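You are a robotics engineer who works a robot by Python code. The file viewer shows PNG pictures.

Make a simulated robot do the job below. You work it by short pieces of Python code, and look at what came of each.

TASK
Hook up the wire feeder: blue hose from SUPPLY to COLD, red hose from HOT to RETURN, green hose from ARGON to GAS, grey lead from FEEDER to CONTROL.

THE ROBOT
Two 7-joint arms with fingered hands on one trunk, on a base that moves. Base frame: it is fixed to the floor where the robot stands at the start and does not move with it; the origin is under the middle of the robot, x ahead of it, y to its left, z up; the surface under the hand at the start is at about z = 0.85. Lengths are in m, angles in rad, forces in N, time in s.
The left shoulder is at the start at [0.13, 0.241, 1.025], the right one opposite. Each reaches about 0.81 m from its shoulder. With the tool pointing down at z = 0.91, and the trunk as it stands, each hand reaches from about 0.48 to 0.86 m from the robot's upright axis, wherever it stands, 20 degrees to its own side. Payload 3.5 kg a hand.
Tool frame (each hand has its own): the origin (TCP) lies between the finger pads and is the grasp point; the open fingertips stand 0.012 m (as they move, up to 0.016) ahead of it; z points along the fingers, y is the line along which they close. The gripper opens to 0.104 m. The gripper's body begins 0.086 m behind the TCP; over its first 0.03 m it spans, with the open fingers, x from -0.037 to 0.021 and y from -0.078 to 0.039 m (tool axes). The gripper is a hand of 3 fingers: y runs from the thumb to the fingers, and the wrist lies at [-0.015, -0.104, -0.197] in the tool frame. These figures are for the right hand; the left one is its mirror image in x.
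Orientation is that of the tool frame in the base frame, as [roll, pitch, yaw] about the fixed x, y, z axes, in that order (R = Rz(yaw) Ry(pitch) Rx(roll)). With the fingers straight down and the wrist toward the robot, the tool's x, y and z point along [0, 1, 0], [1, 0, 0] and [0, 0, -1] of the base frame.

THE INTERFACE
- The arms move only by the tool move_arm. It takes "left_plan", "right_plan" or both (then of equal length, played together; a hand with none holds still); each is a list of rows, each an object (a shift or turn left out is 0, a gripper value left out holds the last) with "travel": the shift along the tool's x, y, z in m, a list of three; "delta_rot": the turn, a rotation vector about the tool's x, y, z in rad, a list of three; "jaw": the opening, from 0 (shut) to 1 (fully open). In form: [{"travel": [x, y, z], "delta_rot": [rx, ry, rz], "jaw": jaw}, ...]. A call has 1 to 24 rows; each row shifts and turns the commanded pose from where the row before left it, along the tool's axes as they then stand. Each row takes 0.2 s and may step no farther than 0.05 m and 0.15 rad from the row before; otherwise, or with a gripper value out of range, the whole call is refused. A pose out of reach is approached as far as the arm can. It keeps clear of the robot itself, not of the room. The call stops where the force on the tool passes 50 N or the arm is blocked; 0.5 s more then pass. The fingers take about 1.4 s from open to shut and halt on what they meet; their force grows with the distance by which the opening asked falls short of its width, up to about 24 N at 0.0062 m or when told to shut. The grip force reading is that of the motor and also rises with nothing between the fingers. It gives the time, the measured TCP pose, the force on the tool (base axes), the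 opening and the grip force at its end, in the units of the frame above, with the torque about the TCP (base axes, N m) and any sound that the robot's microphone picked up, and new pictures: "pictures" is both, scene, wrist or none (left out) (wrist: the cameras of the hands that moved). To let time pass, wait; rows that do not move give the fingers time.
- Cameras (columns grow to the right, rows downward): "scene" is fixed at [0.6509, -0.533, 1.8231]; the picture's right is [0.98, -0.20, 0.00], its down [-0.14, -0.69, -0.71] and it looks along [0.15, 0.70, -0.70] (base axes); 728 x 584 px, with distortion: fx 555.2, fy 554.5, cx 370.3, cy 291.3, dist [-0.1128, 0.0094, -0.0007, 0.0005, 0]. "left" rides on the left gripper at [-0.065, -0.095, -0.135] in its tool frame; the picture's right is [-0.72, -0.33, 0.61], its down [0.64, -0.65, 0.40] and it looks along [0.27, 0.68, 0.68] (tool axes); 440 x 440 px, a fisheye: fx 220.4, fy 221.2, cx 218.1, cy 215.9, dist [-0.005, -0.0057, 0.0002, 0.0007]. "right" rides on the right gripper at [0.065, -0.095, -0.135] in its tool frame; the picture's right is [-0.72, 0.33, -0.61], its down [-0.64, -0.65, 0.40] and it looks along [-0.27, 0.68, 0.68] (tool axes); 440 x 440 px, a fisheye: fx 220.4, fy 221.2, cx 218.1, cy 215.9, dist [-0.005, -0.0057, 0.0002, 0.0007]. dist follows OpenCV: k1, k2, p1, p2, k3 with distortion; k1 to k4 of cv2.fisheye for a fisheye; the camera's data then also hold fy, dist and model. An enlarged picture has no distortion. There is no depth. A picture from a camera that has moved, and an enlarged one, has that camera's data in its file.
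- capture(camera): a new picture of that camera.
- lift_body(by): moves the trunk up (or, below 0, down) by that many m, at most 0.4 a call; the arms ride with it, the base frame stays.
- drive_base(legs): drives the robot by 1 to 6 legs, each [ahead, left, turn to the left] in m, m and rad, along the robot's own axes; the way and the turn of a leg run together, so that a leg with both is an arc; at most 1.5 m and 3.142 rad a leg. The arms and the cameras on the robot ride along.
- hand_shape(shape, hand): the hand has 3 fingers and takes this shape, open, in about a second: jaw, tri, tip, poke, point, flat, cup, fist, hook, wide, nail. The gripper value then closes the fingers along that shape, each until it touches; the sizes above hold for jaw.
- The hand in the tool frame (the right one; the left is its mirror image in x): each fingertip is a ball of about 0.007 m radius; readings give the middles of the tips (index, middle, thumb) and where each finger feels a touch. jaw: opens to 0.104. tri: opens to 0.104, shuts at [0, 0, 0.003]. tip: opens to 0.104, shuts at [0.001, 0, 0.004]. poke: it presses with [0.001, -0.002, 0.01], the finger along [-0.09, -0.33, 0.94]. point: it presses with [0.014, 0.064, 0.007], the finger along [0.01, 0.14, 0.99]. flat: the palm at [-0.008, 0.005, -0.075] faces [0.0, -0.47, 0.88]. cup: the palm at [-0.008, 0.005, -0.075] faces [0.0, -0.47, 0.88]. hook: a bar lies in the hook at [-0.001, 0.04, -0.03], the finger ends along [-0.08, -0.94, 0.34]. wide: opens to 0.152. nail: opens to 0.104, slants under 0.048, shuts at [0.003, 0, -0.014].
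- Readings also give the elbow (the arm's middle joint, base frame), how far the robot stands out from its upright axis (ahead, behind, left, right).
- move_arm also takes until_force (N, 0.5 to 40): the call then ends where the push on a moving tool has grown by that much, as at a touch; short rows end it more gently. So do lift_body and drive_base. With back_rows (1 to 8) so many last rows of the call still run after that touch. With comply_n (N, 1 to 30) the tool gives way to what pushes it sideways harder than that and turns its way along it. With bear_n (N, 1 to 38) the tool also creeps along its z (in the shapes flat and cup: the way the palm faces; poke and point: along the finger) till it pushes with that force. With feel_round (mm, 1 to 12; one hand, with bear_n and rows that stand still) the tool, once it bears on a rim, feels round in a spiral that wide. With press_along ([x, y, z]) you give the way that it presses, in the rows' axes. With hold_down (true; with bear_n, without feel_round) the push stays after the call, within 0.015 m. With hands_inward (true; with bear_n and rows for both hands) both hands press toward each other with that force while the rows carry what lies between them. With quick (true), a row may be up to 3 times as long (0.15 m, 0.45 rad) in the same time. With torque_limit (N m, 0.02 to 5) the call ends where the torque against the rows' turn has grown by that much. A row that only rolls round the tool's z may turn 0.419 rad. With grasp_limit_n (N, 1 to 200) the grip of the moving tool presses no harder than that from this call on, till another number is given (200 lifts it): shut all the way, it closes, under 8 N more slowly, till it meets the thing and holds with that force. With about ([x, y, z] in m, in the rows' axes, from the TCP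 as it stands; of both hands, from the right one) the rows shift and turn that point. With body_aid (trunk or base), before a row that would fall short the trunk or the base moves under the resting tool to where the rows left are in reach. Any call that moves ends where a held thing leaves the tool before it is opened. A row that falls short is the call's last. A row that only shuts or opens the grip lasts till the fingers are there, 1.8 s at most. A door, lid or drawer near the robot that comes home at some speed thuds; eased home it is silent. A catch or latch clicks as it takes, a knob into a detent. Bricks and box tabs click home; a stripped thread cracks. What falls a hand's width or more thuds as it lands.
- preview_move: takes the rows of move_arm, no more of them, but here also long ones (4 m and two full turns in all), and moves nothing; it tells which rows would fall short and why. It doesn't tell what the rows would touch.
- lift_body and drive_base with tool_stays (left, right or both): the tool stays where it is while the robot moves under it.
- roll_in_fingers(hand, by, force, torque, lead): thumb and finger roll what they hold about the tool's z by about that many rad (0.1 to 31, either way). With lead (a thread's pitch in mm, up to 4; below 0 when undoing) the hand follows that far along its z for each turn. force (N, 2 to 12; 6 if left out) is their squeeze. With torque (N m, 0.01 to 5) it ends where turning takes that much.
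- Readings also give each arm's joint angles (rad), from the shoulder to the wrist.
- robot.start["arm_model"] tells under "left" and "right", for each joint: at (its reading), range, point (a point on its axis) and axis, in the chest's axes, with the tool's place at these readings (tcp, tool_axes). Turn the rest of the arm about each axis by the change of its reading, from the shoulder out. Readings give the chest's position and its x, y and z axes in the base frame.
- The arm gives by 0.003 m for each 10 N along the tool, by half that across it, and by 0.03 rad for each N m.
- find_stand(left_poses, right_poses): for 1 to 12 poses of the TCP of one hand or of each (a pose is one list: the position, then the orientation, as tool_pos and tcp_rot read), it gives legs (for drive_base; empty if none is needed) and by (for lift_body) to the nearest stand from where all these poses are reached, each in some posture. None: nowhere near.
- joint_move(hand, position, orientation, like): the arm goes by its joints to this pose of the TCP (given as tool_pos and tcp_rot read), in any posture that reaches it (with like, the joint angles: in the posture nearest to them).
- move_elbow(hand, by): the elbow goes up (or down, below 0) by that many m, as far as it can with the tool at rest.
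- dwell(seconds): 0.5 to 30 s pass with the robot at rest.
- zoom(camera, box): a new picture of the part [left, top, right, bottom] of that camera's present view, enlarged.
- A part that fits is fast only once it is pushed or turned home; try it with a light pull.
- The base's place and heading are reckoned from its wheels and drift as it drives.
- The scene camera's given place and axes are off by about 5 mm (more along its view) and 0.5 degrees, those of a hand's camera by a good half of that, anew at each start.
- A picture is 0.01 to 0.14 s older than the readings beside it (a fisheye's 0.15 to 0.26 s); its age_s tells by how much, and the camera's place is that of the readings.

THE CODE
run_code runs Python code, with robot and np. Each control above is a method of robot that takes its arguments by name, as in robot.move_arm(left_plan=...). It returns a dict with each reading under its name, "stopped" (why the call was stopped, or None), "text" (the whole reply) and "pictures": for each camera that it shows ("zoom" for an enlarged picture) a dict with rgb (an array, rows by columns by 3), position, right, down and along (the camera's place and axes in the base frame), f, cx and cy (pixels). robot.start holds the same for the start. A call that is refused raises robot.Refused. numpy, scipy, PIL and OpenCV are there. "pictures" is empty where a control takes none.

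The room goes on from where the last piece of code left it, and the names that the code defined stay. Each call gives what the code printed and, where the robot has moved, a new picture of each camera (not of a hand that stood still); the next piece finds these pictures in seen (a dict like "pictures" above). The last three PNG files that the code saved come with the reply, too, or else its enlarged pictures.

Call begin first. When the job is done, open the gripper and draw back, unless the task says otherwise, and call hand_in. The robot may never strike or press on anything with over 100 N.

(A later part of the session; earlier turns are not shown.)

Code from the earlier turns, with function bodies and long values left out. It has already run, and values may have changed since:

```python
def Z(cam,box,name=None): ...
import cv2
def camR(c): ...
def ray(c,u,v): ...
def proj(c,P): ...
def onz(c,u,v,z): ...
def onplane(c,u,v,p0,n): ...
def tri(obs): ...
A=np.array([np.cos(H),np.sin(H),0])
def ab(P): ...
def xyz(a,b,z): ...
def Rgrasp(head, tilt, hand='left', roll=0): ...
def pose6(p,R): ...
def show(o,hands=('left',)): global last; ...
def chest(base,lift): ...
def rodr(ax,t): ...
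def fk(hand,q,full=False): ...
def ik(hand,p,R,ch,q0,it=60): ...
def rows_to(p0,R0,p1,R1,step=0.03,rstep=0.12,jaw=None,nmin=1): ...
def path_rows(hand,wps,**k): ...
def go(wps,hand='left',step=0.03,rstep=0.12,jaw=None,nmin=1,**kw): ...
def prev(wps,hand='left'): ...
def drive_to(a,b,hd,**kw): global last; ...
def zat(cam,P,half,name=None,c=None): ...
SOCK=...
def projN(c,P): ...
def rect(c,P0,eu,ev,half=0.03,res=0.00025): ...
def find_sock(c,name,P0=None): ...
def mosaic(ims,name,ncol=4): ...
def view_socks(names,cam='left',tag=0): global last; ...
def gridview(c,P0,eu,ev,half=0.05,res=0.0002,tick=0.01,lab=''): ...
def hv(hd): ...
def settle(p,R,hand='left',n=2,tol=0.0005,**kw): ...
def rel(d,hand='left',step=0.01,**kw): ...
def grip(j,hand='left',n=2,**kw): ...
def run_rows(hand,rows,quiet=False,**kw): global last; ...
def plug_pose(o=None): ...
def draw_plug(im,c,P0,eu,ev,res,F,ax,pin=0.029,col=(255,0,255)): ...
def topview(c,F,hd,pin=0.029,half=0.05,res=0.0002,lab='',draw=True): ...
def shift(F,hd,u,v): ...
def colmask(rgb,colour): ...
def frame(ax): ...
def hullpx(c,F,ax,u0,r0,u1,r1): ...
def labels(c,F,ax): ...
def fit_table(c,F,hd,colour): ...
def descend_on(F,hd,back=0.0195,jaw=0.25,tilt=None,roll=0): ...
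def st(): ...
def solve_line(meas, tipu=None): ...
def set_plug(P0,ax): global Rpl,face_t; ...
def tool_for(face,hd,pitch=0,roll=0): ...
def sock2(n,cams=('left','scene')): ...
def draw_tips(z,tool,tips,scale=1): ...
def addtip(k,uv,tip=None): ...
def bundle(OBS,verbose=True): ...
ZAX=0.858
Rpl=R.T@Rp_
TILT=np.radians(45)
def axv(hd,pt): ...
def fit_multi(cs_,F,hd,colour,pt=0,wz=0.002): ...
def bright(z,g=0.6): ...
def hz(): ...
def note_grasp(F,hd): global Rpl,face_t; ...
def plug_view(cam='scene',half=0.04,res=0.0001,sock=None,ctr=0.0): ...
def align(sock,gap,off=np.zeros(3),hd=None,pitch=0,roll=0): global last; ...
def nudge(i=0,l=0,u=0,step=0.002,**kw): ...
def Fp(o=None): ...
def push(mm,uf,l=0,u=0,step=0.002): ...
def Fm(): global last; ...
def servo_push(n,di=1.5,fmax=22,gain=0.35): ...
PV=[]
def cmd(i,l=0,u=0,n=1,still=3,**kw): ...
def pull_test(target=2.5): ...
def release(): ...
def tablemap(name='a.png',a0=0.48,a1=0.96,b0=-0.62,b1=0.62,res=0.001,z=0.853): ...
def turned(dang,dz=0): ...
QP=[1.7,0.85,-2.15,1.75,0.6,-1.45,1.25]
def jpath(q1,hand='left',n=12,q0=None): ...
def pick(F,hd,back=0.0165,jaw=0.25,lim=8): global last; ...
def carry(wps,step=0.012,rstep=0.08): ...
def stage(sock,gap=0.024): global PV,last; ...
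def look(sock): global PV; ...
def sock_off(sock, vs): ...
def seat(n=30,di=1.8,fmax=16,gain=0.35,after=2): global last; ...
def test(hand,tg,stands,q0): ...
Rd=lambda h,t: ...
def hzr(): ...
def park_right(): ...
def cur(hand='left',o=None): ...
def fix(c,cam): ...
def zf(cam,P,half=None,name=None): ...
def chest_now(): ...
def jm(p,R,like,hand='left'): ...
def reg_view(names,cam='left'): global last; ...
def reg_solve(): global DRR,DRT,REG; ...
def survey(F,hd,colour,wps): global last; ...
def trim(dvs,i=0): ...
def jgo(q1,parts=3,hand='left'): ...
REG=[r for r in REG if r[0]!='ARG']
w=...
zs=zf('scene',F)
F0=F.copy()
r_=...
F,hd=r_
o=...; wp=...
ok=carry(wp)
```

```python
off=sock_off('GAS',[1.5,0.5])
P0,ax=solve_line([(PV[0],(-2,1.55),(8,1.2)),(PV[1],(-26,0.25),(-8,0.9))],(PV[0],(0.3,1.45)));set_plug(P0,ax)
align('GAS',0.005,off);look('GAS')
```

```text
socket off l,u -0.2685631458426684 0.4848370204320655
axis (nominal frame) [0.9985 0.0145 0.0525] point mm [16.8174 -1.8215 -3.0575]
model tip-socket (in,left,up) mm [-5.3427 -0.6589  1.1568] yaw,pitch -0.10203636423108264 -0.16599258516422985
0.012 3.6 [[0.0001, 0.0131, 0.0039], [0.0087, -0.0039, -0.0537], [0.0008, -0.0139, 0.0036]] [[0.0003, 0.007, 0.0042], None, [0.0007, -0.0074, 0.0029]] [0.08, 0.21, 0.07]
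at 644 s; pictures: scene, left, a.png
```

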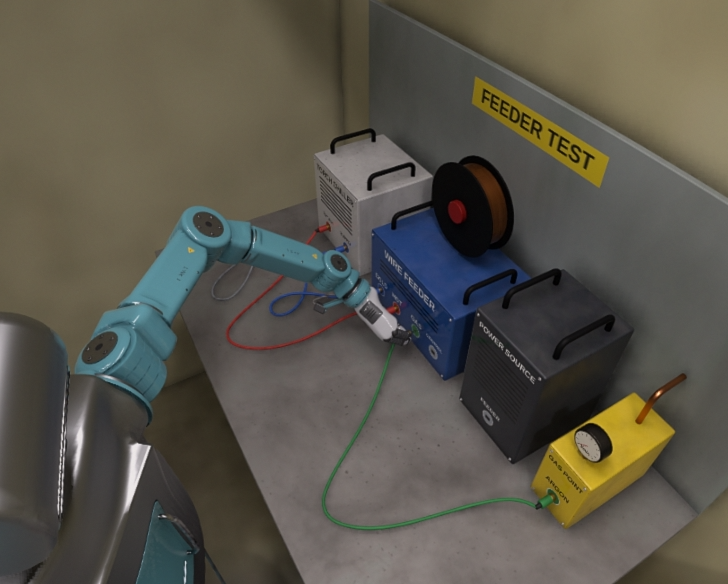

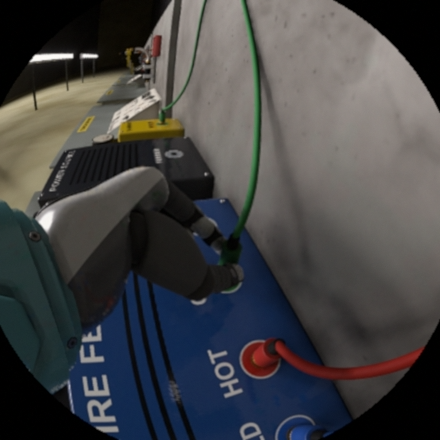

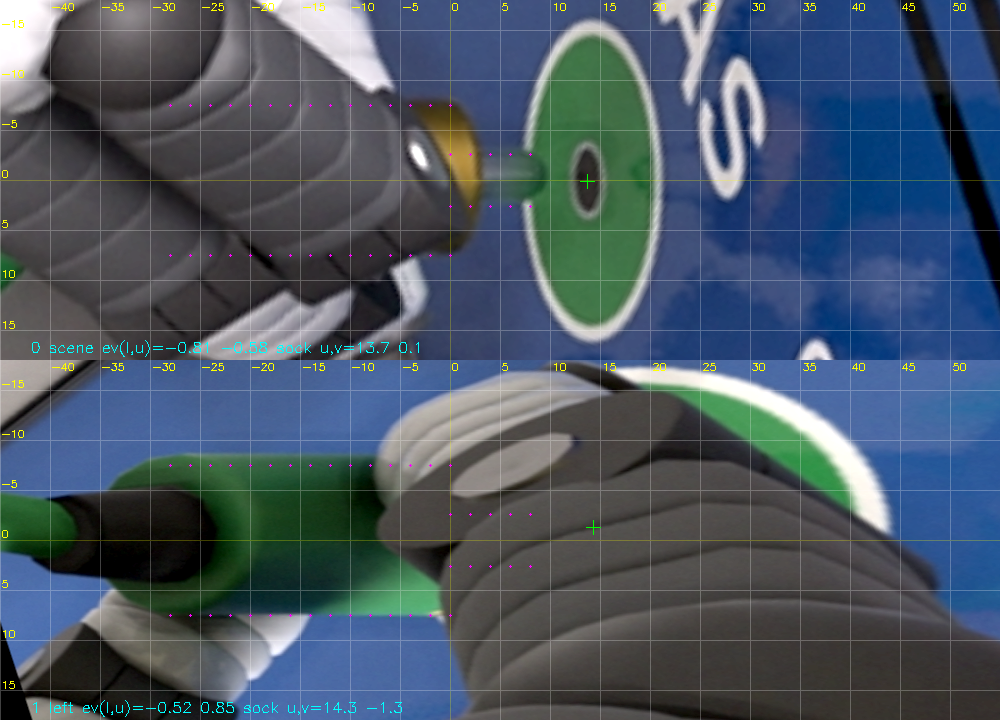

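```python
trim([0.7,-0.9]);o=push(9,3,step=0.0015);look('GAS')
```

```text
trim l,u -0.06982321063047989 -1.102075200490379
  abz [ 0.9133 -0.0434  0.9025] F [-0.07  0.16  0.13] grip 3.6
t 647.4 stopped: stopped in row 6 (left hand): the force on the tool changed by as much as was asked; the commanded pose now lies on the row's line, as far along as the tool got
left pos [0.8953 0.2391 0.9027] ab [ 0.9259 -0.038   0.9027] rot [3.135, -0.73, 0.299] F [-1.1, 0.8, -0.7] M [0.02, 0.03, 0.03] gap 0.0108 grip 7.8 q [1.969, 1.538, -2.513, 1.286, 0.009, 0.499, 0.438]
a=0.9224 F [-0.8  1.1 -0.7] stopped
0.0108 7.8 [[-0.0011, 0.0121, 0.0038], [0.0083, -0.0026, -0.0571], [0.0004, -0.0126, 0.003]] [[0.0001, 0.0081, 0.0031], None, [-0.0009, -0.0081, 0.0037]] None
at 647 s; pictures: scene, left, a.png
```

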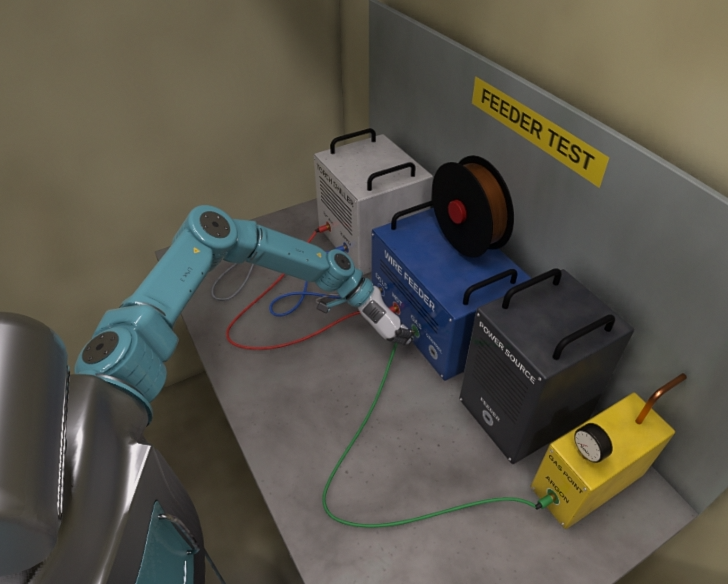

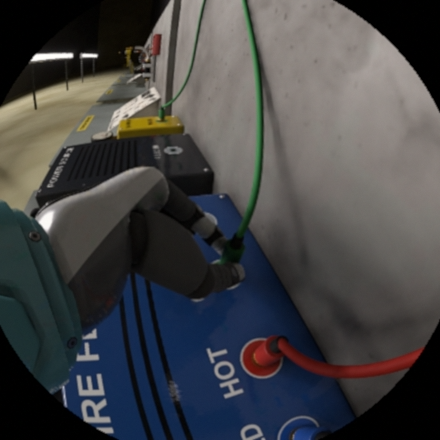

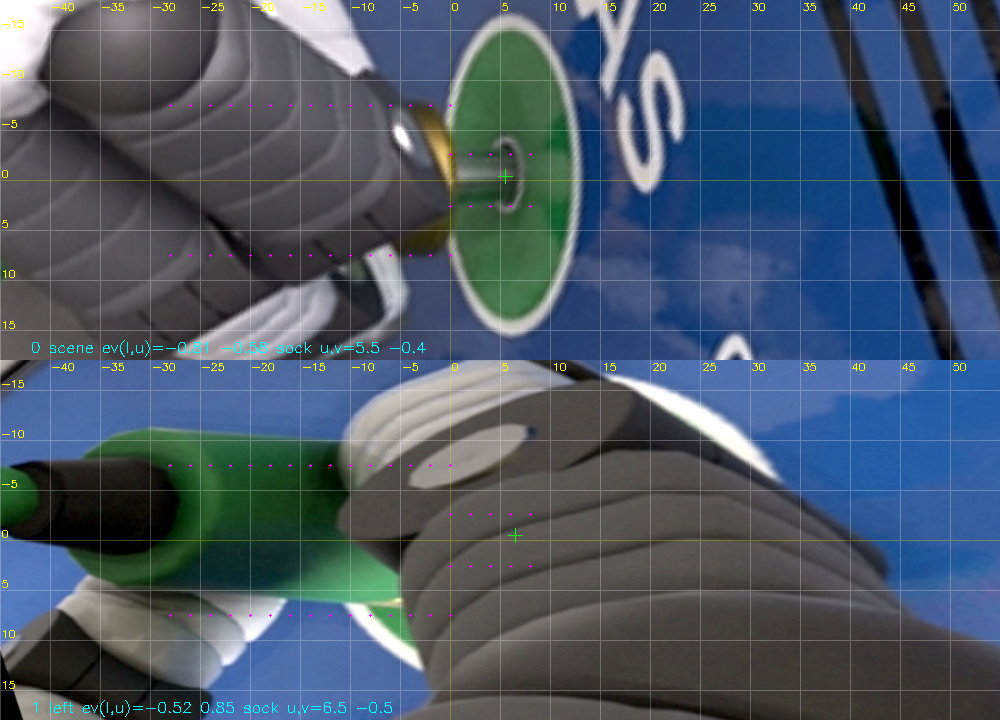

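```python
cmd(1.0,0,1.0);cmd(1.5,0,0.3)
grip(0.0,grasp_limit_n=17)
ok=seat(n=16,di=1.3,fmax=15);print(ok);look('GAS')
```

```text
abz [ 0.9218 -0.0432  0.9031] F [-2.53  0.37 -0.45] grip 8.1
  abz [ 0.9238 -0.0429  0.9029] F [-4.45  0.18 -0.58] grip 8.5
t 650.1 stopped: None
left pos [0.8962 0.2403 0.9037] ab [ 0.9271 -0.0371  0.9037] rot [3.135, -0.734, 0.302] F [-2.6, 2.4, 0.3] M [0.01, -0.03, 0.09] gap 0.0117 grip 16.8 q [1.965, 1.529, -2.512, 1.276, 0.016, 0.503, 0.438]
[[-0.0041, 0.0117, 0.0039], [0.0083, -0.0026, -0.0571], [-0.0001, -0.0132, 0.003]] {'left_touch': [[-0.0038, 0.007, 0.0042], None, [-0.0015, -0.0086, 0.004]]}
  cmd 0.0 1.0 0.5 abz [ 0.9236 -0.0412  0.9046] F [-0.23  2.62  0.66] grip 16.9
  cmd 1.3 0.9 0.4 abz [ 0.9246 -0.0423  0.9038] F [-2.37 -0.68  0.36] grip 9.0
  cmd 1.3 -0.2 0.3 abz [ 0.9248 -0.0426  0.9037] F [-4.   -2.29  0.17] grip 17.9
  cmd 1.3 -0.8 0.2 abz [ 0.9255 -0.0416  0.9049] F [-5.76 -1.77 -0.63] grip 16.9
  cmd 1.3 -0.6 -0.1 abz [ 0.9261 -0.043   0.9034] F [-4.58  2.29  1.92] grip 17.3
  cmd 0.0 0.8 0.8 abz [ 0.9277 -0.0422  0.9045] F [-5.09 -0.84 -0.38] grip 17.4
  cmd 1.3 -0.3 0.0 abz [ 0.9277 -0.0421  0.9043] F [-5.24 -0.94  0.5 ] grip 17.3
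  cmd 1.3 -0.3 0.3 abz [ 0.9273 -0.0425  0.9045] F [-8.96 -0.83  0.18] grip 17.4
  cmd 1.3 -0.3 0.2 abz [ 0.9276 -0.0426  0.9044] F [-10.75  -1.6   -0.14] grip 17.0
  cmd 1.3 -0.6 0.1 abz [ 0.9291 -0.0434  0.9045] F [-13.13  -0.37   0.71] grip 16.9
>> ['heard: snap']
  cmd 1.3 -0.1 0.4 abz [ 0.9304 -0.0423  0.9049] F [-10.01  -0.86  -0.7 ] grip 17.2
  cmd 1.2 -0.3 -0.1 abz [ 0.9309 -0.042   0.9051] F [-11.48   0.69  -0.86] grip 17.3
  cmd 1.2 0.2 -0.2 abz [ 0.9323 -0.0424  0.9041] F [-14.42   0.43   1.24] grip 16.7
True
at 664 s; pictures: scene, left, a.png
```

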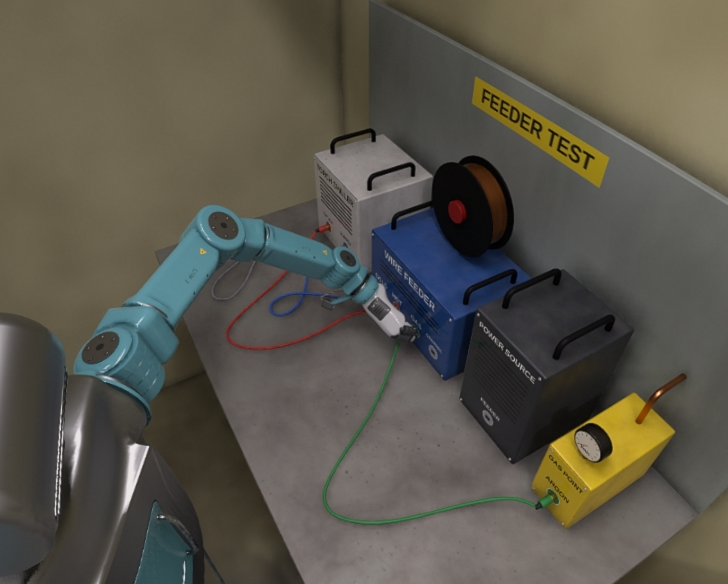

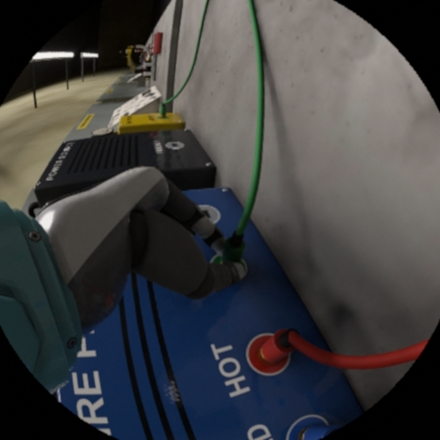

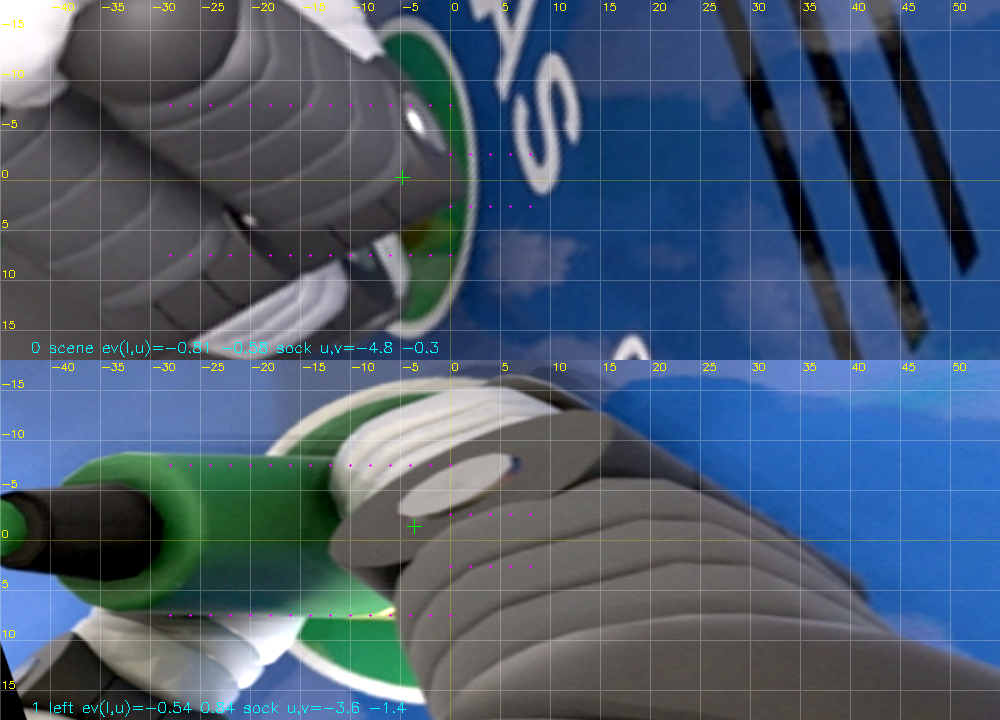

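```python
pull_test();release()
go([(xyz(0.83,-0.07,0.99),None)])
zf('scene',SOCK['GAS']-0.02*A,None,'b.png')
pt_,Rt_=xyz(0.78,-0.10,1.0),Rgrasp(np.radians(65),np.radians(20))
q1,e,m,_=ik('left',pt_,Rt_,chest_now(),QP);print(q1,e,m);jp=jpath(q1,n=5)
if e<0.002 and max(p@A for p,R in jp)<0.88 and min(p[2] for p,R in jp)>0.94: jm(pt_,Rt_,q1)
tablemap()
```

```text
abz [ 0.9318 -0.0425  0.9045] F [-8.57 -0.28 -1.57] grip 17.2
  abz [ 0.932  -0.0415  0.9064] F [-0.6   1.82 -1.67] grip 17.0
  abz [ 0.9311 -0.0428  0.9054] F [1.02 2.47 0.26] grip 9.2
  abz [ 0.9294 -0.0429  0.9065] F [ 2.4   0.01 -1.33] grip 12.8
  abz [ 0.9292 -0.043   0.9065] F [ 0.46 -0.44 -0.62] grip 7.4
t 672.3 stopped: None
left pos [0.9022 0.2403 0.9062] ab [ 0.9328 -0.0389  0.9062] rot [3.133, -0.73, 0.304] F [0.1, -0.2, -0.4] M [0.02, 0.0, -0.02] gap 0.0335 grip 0.0 q [1.946, 1.525, -2.47, 1.262, -0.024, 0.517, 0.478]
[[-0.0006, 0.0228, 0.0043], [0.0088, -0.004, -0.0478], [0.0, -0.0228, 0.0028]] {}
  abz [ 0.9241 -0.0423  0.906 ] F [-0.74  0.66  0.3 ] grip 0.1
  abz [ 0.9155 -0.0421  0.9507] F [-0.19 -0.26 -0.3 ] grip 0.1
t 675.5 stopped: None
left pos [0.8142 0.1844 0.9906] ab [ 0.8322 -0.0661  0.9906] rot [3.135, -0.73, 0.302] F [-0.1, 0.9, -0.3] M [0.02, 0.0, 0.01] gap 0.0334 grip 0.0 q [1.723, 1.96, -1.887, 1.904, -1.077, 0.483, 1.417]
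[ 1.2419  1.8881 -1.3931  2.2698  0.9199 -0.7878  0.4232] 1.2956873612834582e-16 0.24342766900450785
0.00 tcp [ 0.8286 -0.0698  0.9904] wrist [0.7088 0.0362 1.1468] elbow [0.4615 0.1453 1.2193]
0.20 tcp [ 0.8502 -0.1115  1.0474] wrist [0.7039 0.0157 1.1591] elbow [0.4658 0.1444 1.2304]
0.40 tcp [ 0.8675 -0.1209  1.0812] wrist [ 0.6973 -0.0056  1.1695] elbow [0.4709 0.1428 1.2406]
0.60 tcp [ 0.8701 -0.1128  1.0786] wrist [ 0.689  -0.0271  1.1781] elbow [0.4767 0.1405 1.2499]
0.80 tcp [ 0.8441 -0.103   1.0444] wrist [ 0.6789 -0.0485  1.1851] elbow [0.4831 0.1377 1.2581]
1.00 tcp [ 0.78 -0.1   1.  ] wrist [ 0.6669 -0.0691  1.1905] elbow [0.4899 0.1345 1.2653]
t 678.5 stopped: None
left pos [0.7762 0.1411 0.999 ] ab [ 0.783  -0.0961  0.999 ] rot [3.14, -0.352, 1.137] F [-0.3, 0.6, 0.4] M [0.02, 0.01, -0.03] gap 0.0334 grip 0.1 q [1.171, 1.897, -1.339, 2.276, 0.908, -0.77, 0.449]
at 678 s; pictures: scene, left, b.png, a.png
```

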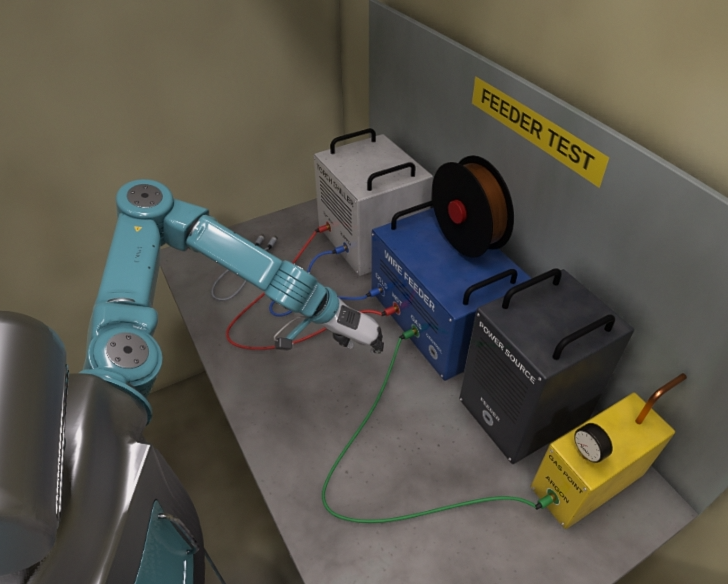

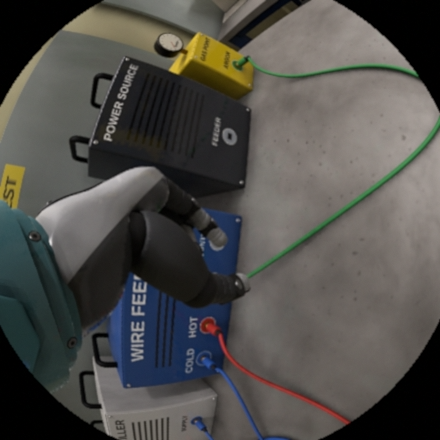

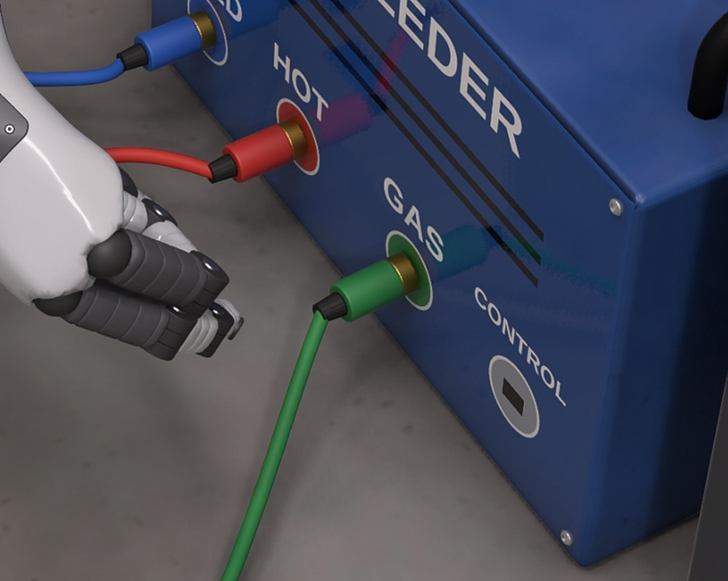

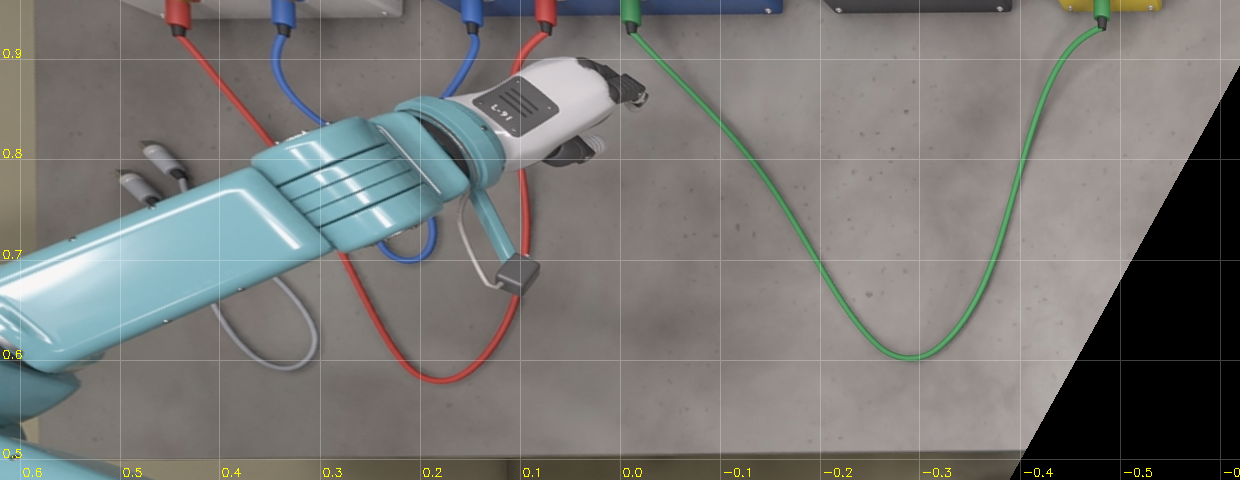

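```python
o=drive_to(0.2,0.12,-15)
reg_view(['CTRL','FEED'])
w=[(xyz(0.80,0.0,0.99),Rgrasp(np.radians(60),np.radians(15)))]
go(w,quiet=True);reg_view(['CTRL','FEED'])
go([(xyz(0.80,-0.12,0.98),Rgrasp(np.radians(35),np.radians(30)))],quiet=True);reg_view(['CTRL','FEED'])
print(len(REG));reg_solve()
G1=xyz(0.808,0.455,ZAX);G2=xyz(0.781,0.484,ZAX)
zs=zf('scene',(G1+G2)/2)
go([(xyz(0.80,0.3,0.99),Rgrasp(np.radians(60),np.radians(15))),(xyz(0.86,0.47,0.95),Rgrasp(np.radians(65),np.radians(0)))]);last=robot.dwell(seconds=0.6)
zl=zf('left',(G1+G2)/2,45)
mosaic([topview(z,(G1+G2)/2,61,draw=False) for z in (zl,zs)],'a.png')
```

```text
t 681.4 stopped: None
left pos [0.632  0.5458 0.9995] ab [0.7657 0.3332 0.9995] rot [3.14, -0.351, 1.141] F [0.6, -0.2, 0.4] M [-0.01, -0.01, 0.01] gap 0.0334 grip 0.0 q [1.171, 1.897, -1.339, 2.276, 0.908, -0.77, 0.45]
[0.1508, 0.1649, -0.254] [ 0.193   0.1126 -0.254 ] [0.415, 0.24, 0.599, 0.59]
  CTRL [ 0.  -4.4  0.2] 32.6 33.4
  CTRL [-0.   0.1 -2.2] 32.4 32.8
  FEED [-0.  -1.4 -1.7] 32.2 32.6
  FEED [ 0.  -0.6 -1.6] 32.1 32.5
4
reg shift ab mm [ 3.3014 -1.474  -0.7124] deg -0.2109112180545852 sd [1.5245 0.8267 0.7783 6.3657] res [2.  0.3 0.5 0.7]
t 692.3 stopped: None
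left pos [0.6794 0.708  0.9495] ab [0.8592 0.4739 0.9495] rot [3.133, -0.001, 1.139] F [0.2, 0.2, 1.4] M [0.0, 0.01, -0.02] gap 0.0334 grip 0.1 q [1.297, 1.677, -1.574, 1.216, 2.313, -0.771, -0.986]
at 693 s; pictures: scene, right, left, a.png
```

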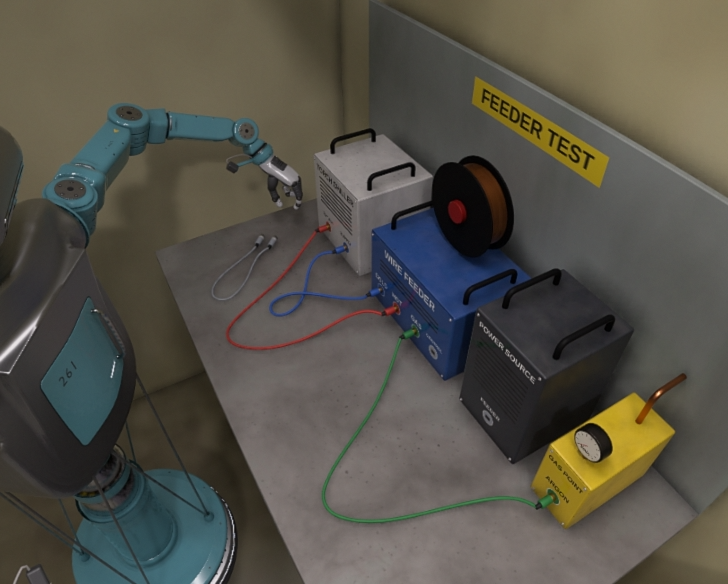

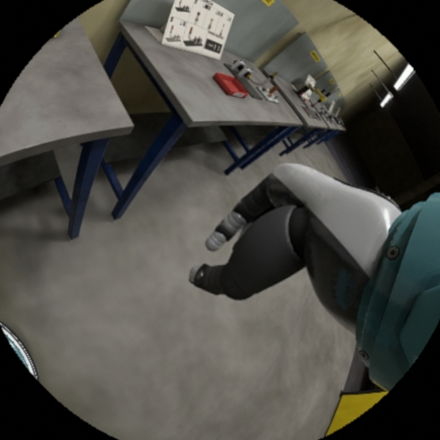

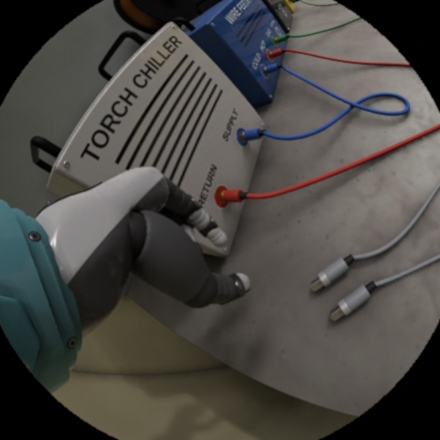

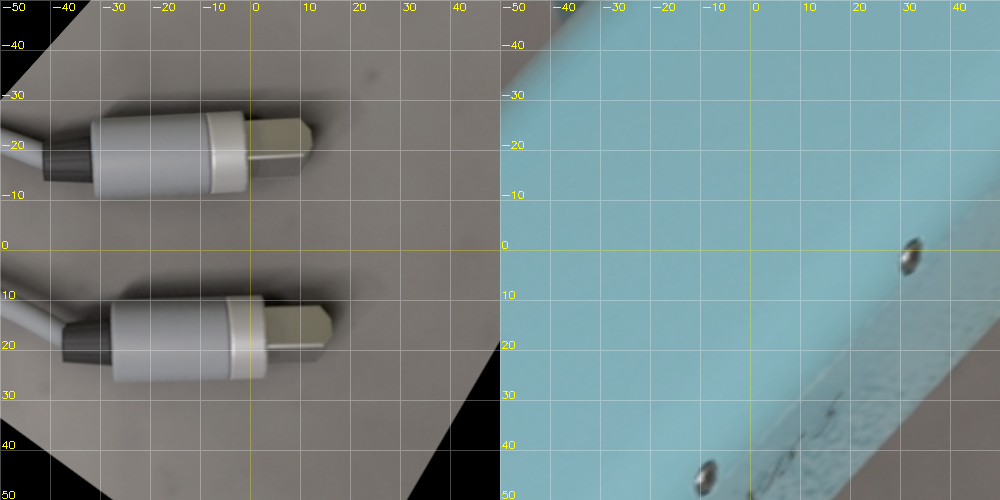

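```python
def sideview(z,F,ax,u0=-0.012,u1=0.02,vh=0.011,res=0.00005,lab=''):
    d=F-z['position'];d/=np.linalg.norm(d);ev=np.cross(d,ax);ev/=np.linalg.norm(ev)
    im,f=rect(z,F,ax,ev,0.03,res);c0=(im.shape[0]-1)/2
    I=im[int(c0-vh/res):int(c0+vh/res),int(c0+u0/res):int(c0+u1/res)].astype(float)
    lo,hi=np.percentile(I,[1,99]);I=(255*np.clip((I-lo)/(hi-lo),0,1)**0.7).astype(np.uint8)
    for k in range(-10,11,2):
        y=int((k*1e-3+vh)/res);cv2.line(I,(0,y),(8,y),(255,255,0));cv2.line(I,(I.shape[1]-8,y),(I.shape[1],y),(255,255,0));cv2.putText(I,str(k),(10,y+4),0,0.35,(255,255,0))
    e1,e2=frame(ax);ang=np.degrees(np.arctan2(-d@e1,-d@e2))
    cv2.putText(I,'%s view %.0f deg left of top, %.0f from axis'%(lab,ang,np.degrees(np.arccos(d@ax))),(30,I.shape[0]-6),0,0.45,(0,255,255));return I
F1=shift((G1+G2)/2,61,2.6,17.4);F2=shift((G1+G2)/2,61,-0.6,-19.7);h1,h2=62,63.5
ims=[sideview(zf('left',F1),F1,hv(h1),lab='1'),sideview(zf('left',F2),F2,hv(h2),lab='2')]
zs=zf('scene',(G1+G2)/2)
ims+=[sideview(zs,F1,hv(h1),lab='1'),sideview(zs,F2,hv(h2),lab='2')]
w=[(xyz(0.84,0.50,0.90),Rgrasp(np.radians(62),np.radians(10)))]
o=prev(w)
if 'fall short' not in o['text']:
    go(w);last=robot.dwell(seconds=0.6)
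    ims+=[sideview(zf('left',F1),F1,hv(h1),lab='1'),sideview(zf('left',F2),F2,hv(h2),lab='2')]
mosaic(ims,'a.png',2)
```

```text
PREVIEW every row is in reach
left fingertips at the last pose, as now bent (base frame): [[0.67, 0.721, 0.896], [0.646, 0.734, 0.949], [0.629, 0.743, 0.897]]
t 694.2 stopped: None
left pos [0.6493 0.7333 0.8994] ab [0.838  0.507  0.8994] rot [-3.137, -0.173, 1.083] F [0.2, -0.2, 0.8] M [-0.01, -0.02, -0.02] gap 0.0334 grip 0.0 q [1.267, 1.735, -1.759, 1.312, 2.466, -0.515, -1.281]
at 695 s; pictures: scene, left, a.png
```

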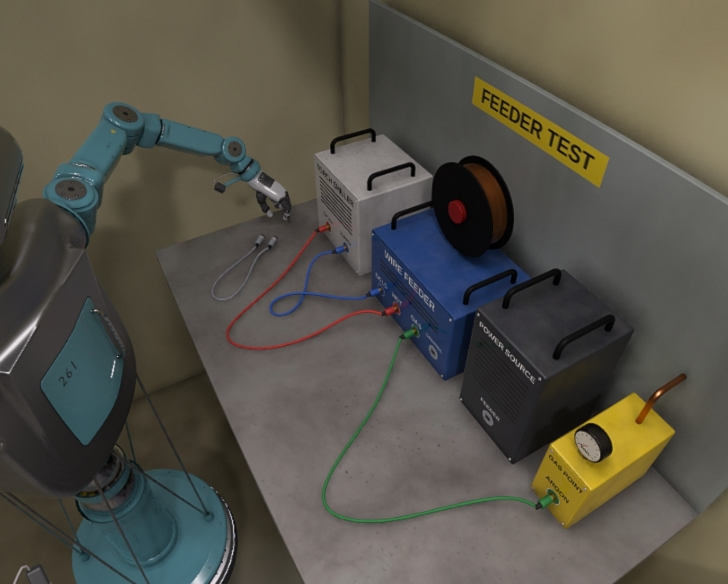

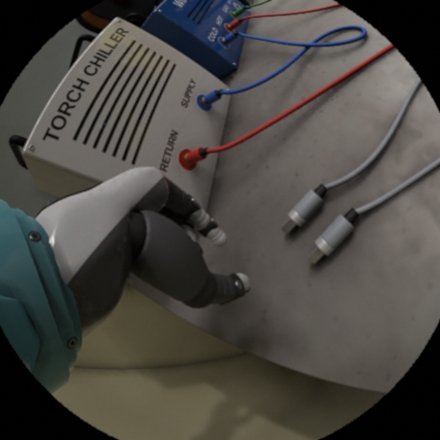

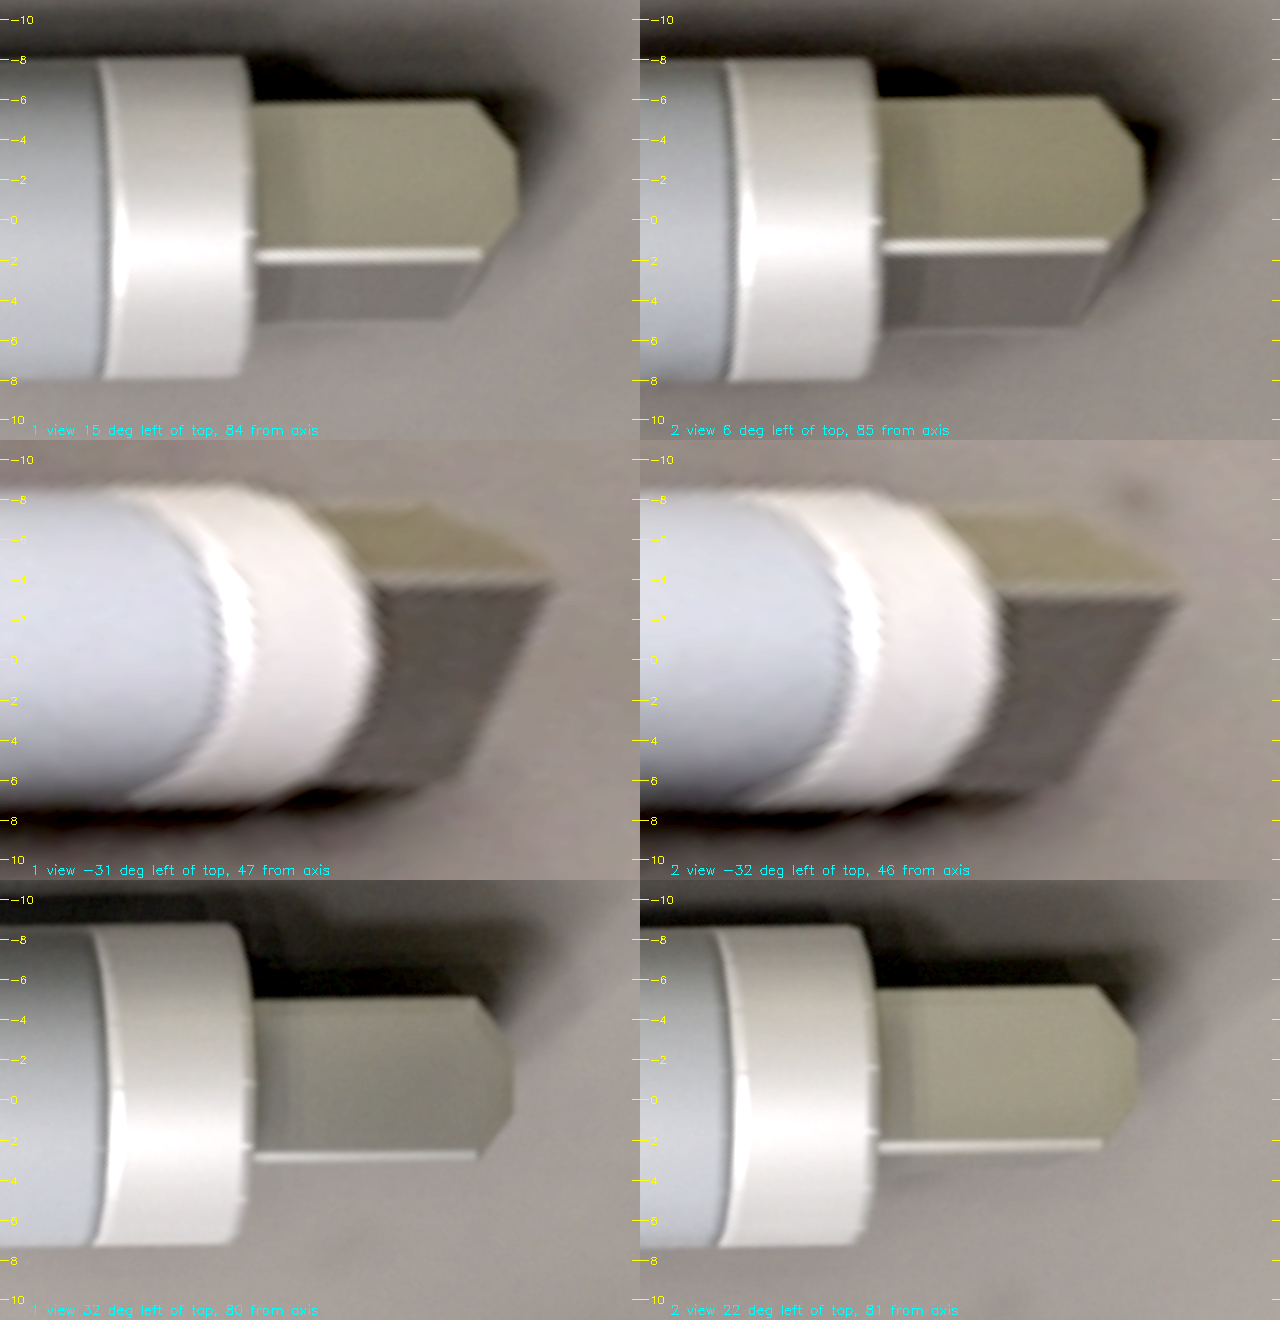

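```python
from PIL import Image
c=robot.capture(camera='scene')['pictures']['scene'];Image.fromarray(c['rgb']).resize((1456,1168)).save('s.png')
c=robot.capture(camera='left')['pictures']['left'];Image.fromarray(c['rgb']).resize((880,880)).save('l.png')
print(ab(F1),ab(F2),h1,h2,QP)
```

```text
[0.8084 0.4587 0.858 ] [0.7805 0.4833 0.858 ] 62 63.5 [1.7, 0.85, -2.15, 1.75, 0.6, -1.45, 1.25]
at 695 s; pictures: s.png, l.png
```

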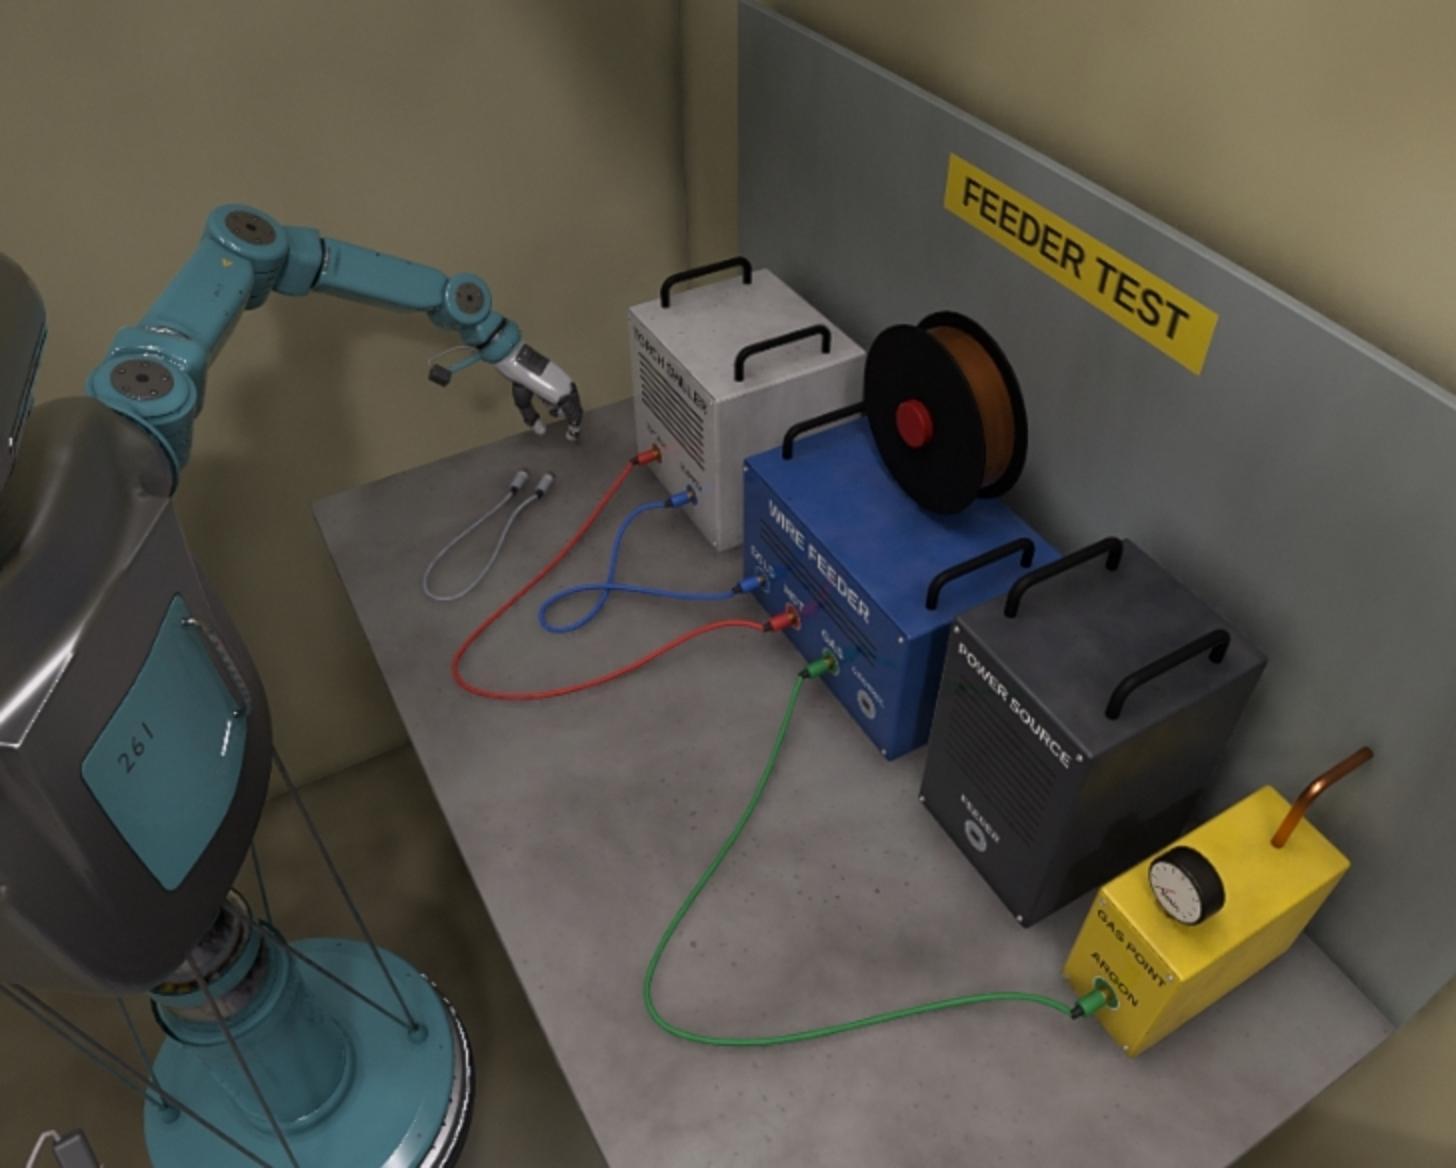

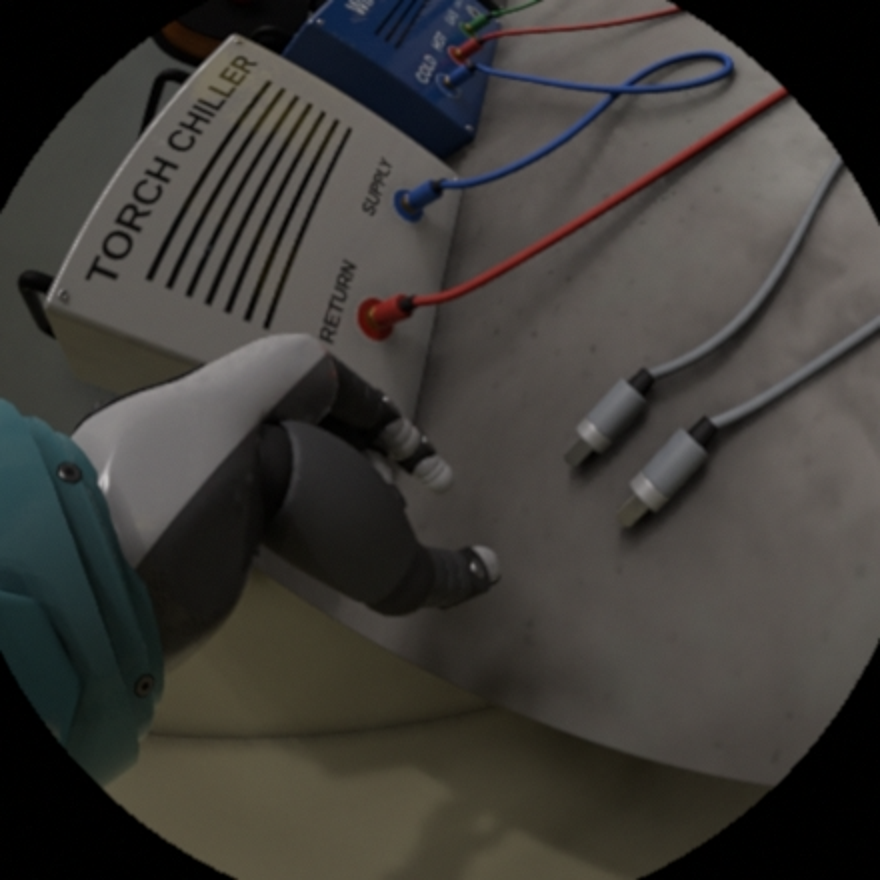

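```python
PIN=0.013;PINR=5.0
zl0=zf('left',F1-0.012*hv(h1),48);zs=zf('scene',F1)
Rg=Rgrasp(np.radians(h1),TILT);G=F1-0.0175*hv(h1)
p,R=cur()
wps=[(p+[0,0,0.04],R),(np.r_[(G+0.02*hv(h1))[:2],0.93],Rg)]
o=prev(wps)
if 'fall short' not in o['text']:
    go(wps,jaw=0.25);last=robot.dwell(seconds=0.6)
    zl1=zf('left',F1-0.012*hv(h1),48)
    mosaic([topview(z,F1,h1,0.013) for z in (zl0,zl1,zs)],'a.png',3)
```

```text
PREVIEW every row is in reach
left fingertips at the last pose, as now bent (base frame): [[0.654, 0.675, 0.928], [0.616, 0.66, 0.971], [0.613, 0.695, 0.929]]
t 697.1 stopped: None
left pos [0.6336 0.6829 0.9311] ab [0.808  0.4636 0.9311] rot [3.138, -0.781, 1.092] F [0.7, -0.1, -0.3] M [0.03, 0.01, 0.01] gap 0.0256 grip 0.2 q [1.604, 1.969, -2.065, 2.047, 0.082, -0.565, 0.569]
at 698 s; pictures: scene, left, a.png
```

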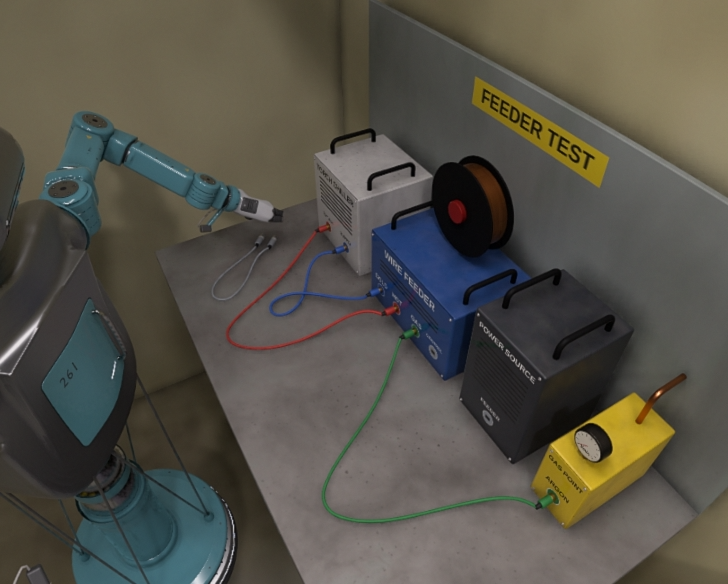

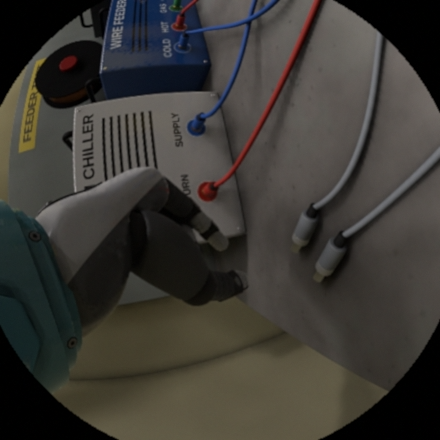

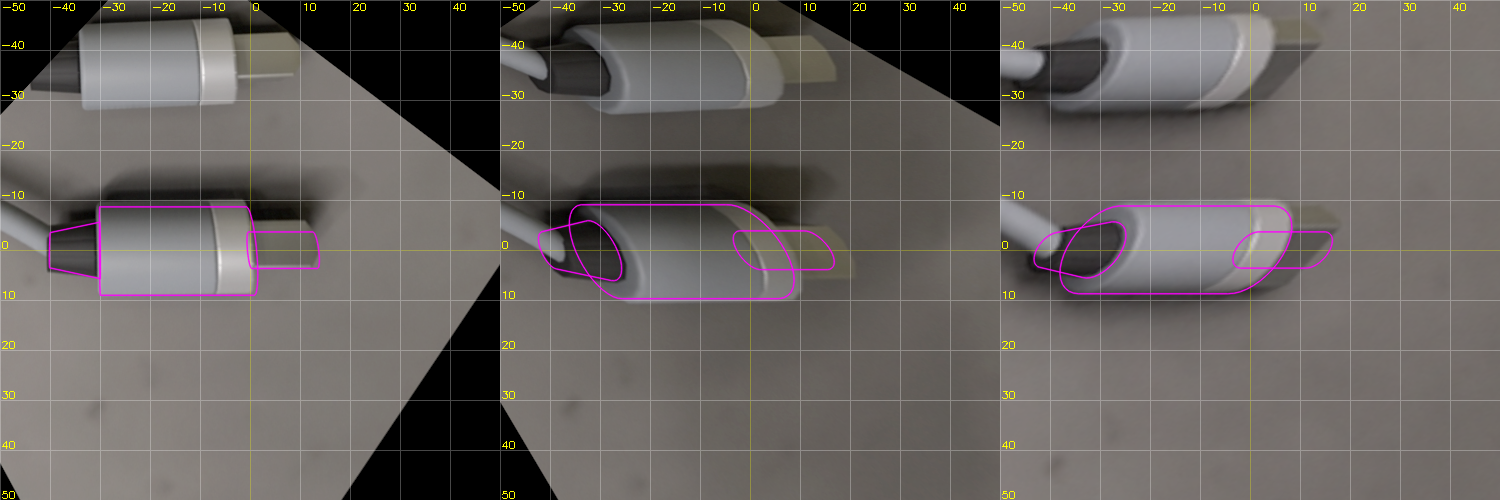

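```python
F1=shift(F1,h1,0.8,0.0)
o=pick(F1,h1,back=0.0175,jaw=0.225)
```

```text
settled err mm [-0.3235  0.2499  0.1347] rot deg [ 0.263  -0.0669  0.0744] [1.674, 1.881, -2.309, 2.014, -0.225, -0.634, 0.866]
t 702.7 stopped: stopped in row 10 (left hand): the force on the tool changed by as much as was asked; the commanded pose now lies on the row's line, as far along as the tool got
left pos [0.6237 0.6672 0.8609] ab [0.7939 0.4515 0.8609] rot [-3.14, -0.79, 1.087] F [-0.7, 1.0, 0.3] M [-0.01, 0.0, 0.03] gap 0.0228 grip 0.1 q [1.538, 1.749, -2.33, 1.93, -0.405, -0.682, 1.152]
off mm -0.141129617903972 0.27230941145157134
t 704.6 stopped: None
left pos [0.6244 0.6685 0.8609] ab [0.7949 0.4526 0.8609] rot [3.137, -0.792, 1.089] F [0.7, 0.1, 2.6] M [-0.02, -0.05, 0.01] gap 0.0106 grip 8.0 q [1.539, 1.749, -2.332, 1.93, -0.408, -0.684, 1.157]
[[-0.0013, 0.0125, 0.0038], [0.0093, -0.0031, -0.0486], [-0.0004, -0.0136, 0.0028]] {'left_touch': [[0.0, 0.0103, 0.0069], None, [-0.0004, -0.0078, 0.0035]]}
face in tool [ 0.0161  0.0003 -0.0028]
0.0113 3.7 [[-0.0013, 0.0125, 0.0038], [0.009, -0.0031, -0.055], [0.0001, -0.0143, 0.0033]] [[-0.0009, 0.0068, 0.0046], None, [-0.0006, -0.0097, 0.0031]] None
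0.0129 3.7 [[-0.0013, 0.0125, 0.0038], [0.009, -0.0031, -0.055], [0.0001, -0.0143, 0.0033]] [[-0.0012, 0.0072, 0.0046], None, [-0.0006, -0.0088, 0.0038]] [0.04, 0.22, -0.12]
at 708 s; pictures: scene, left, b.png
```

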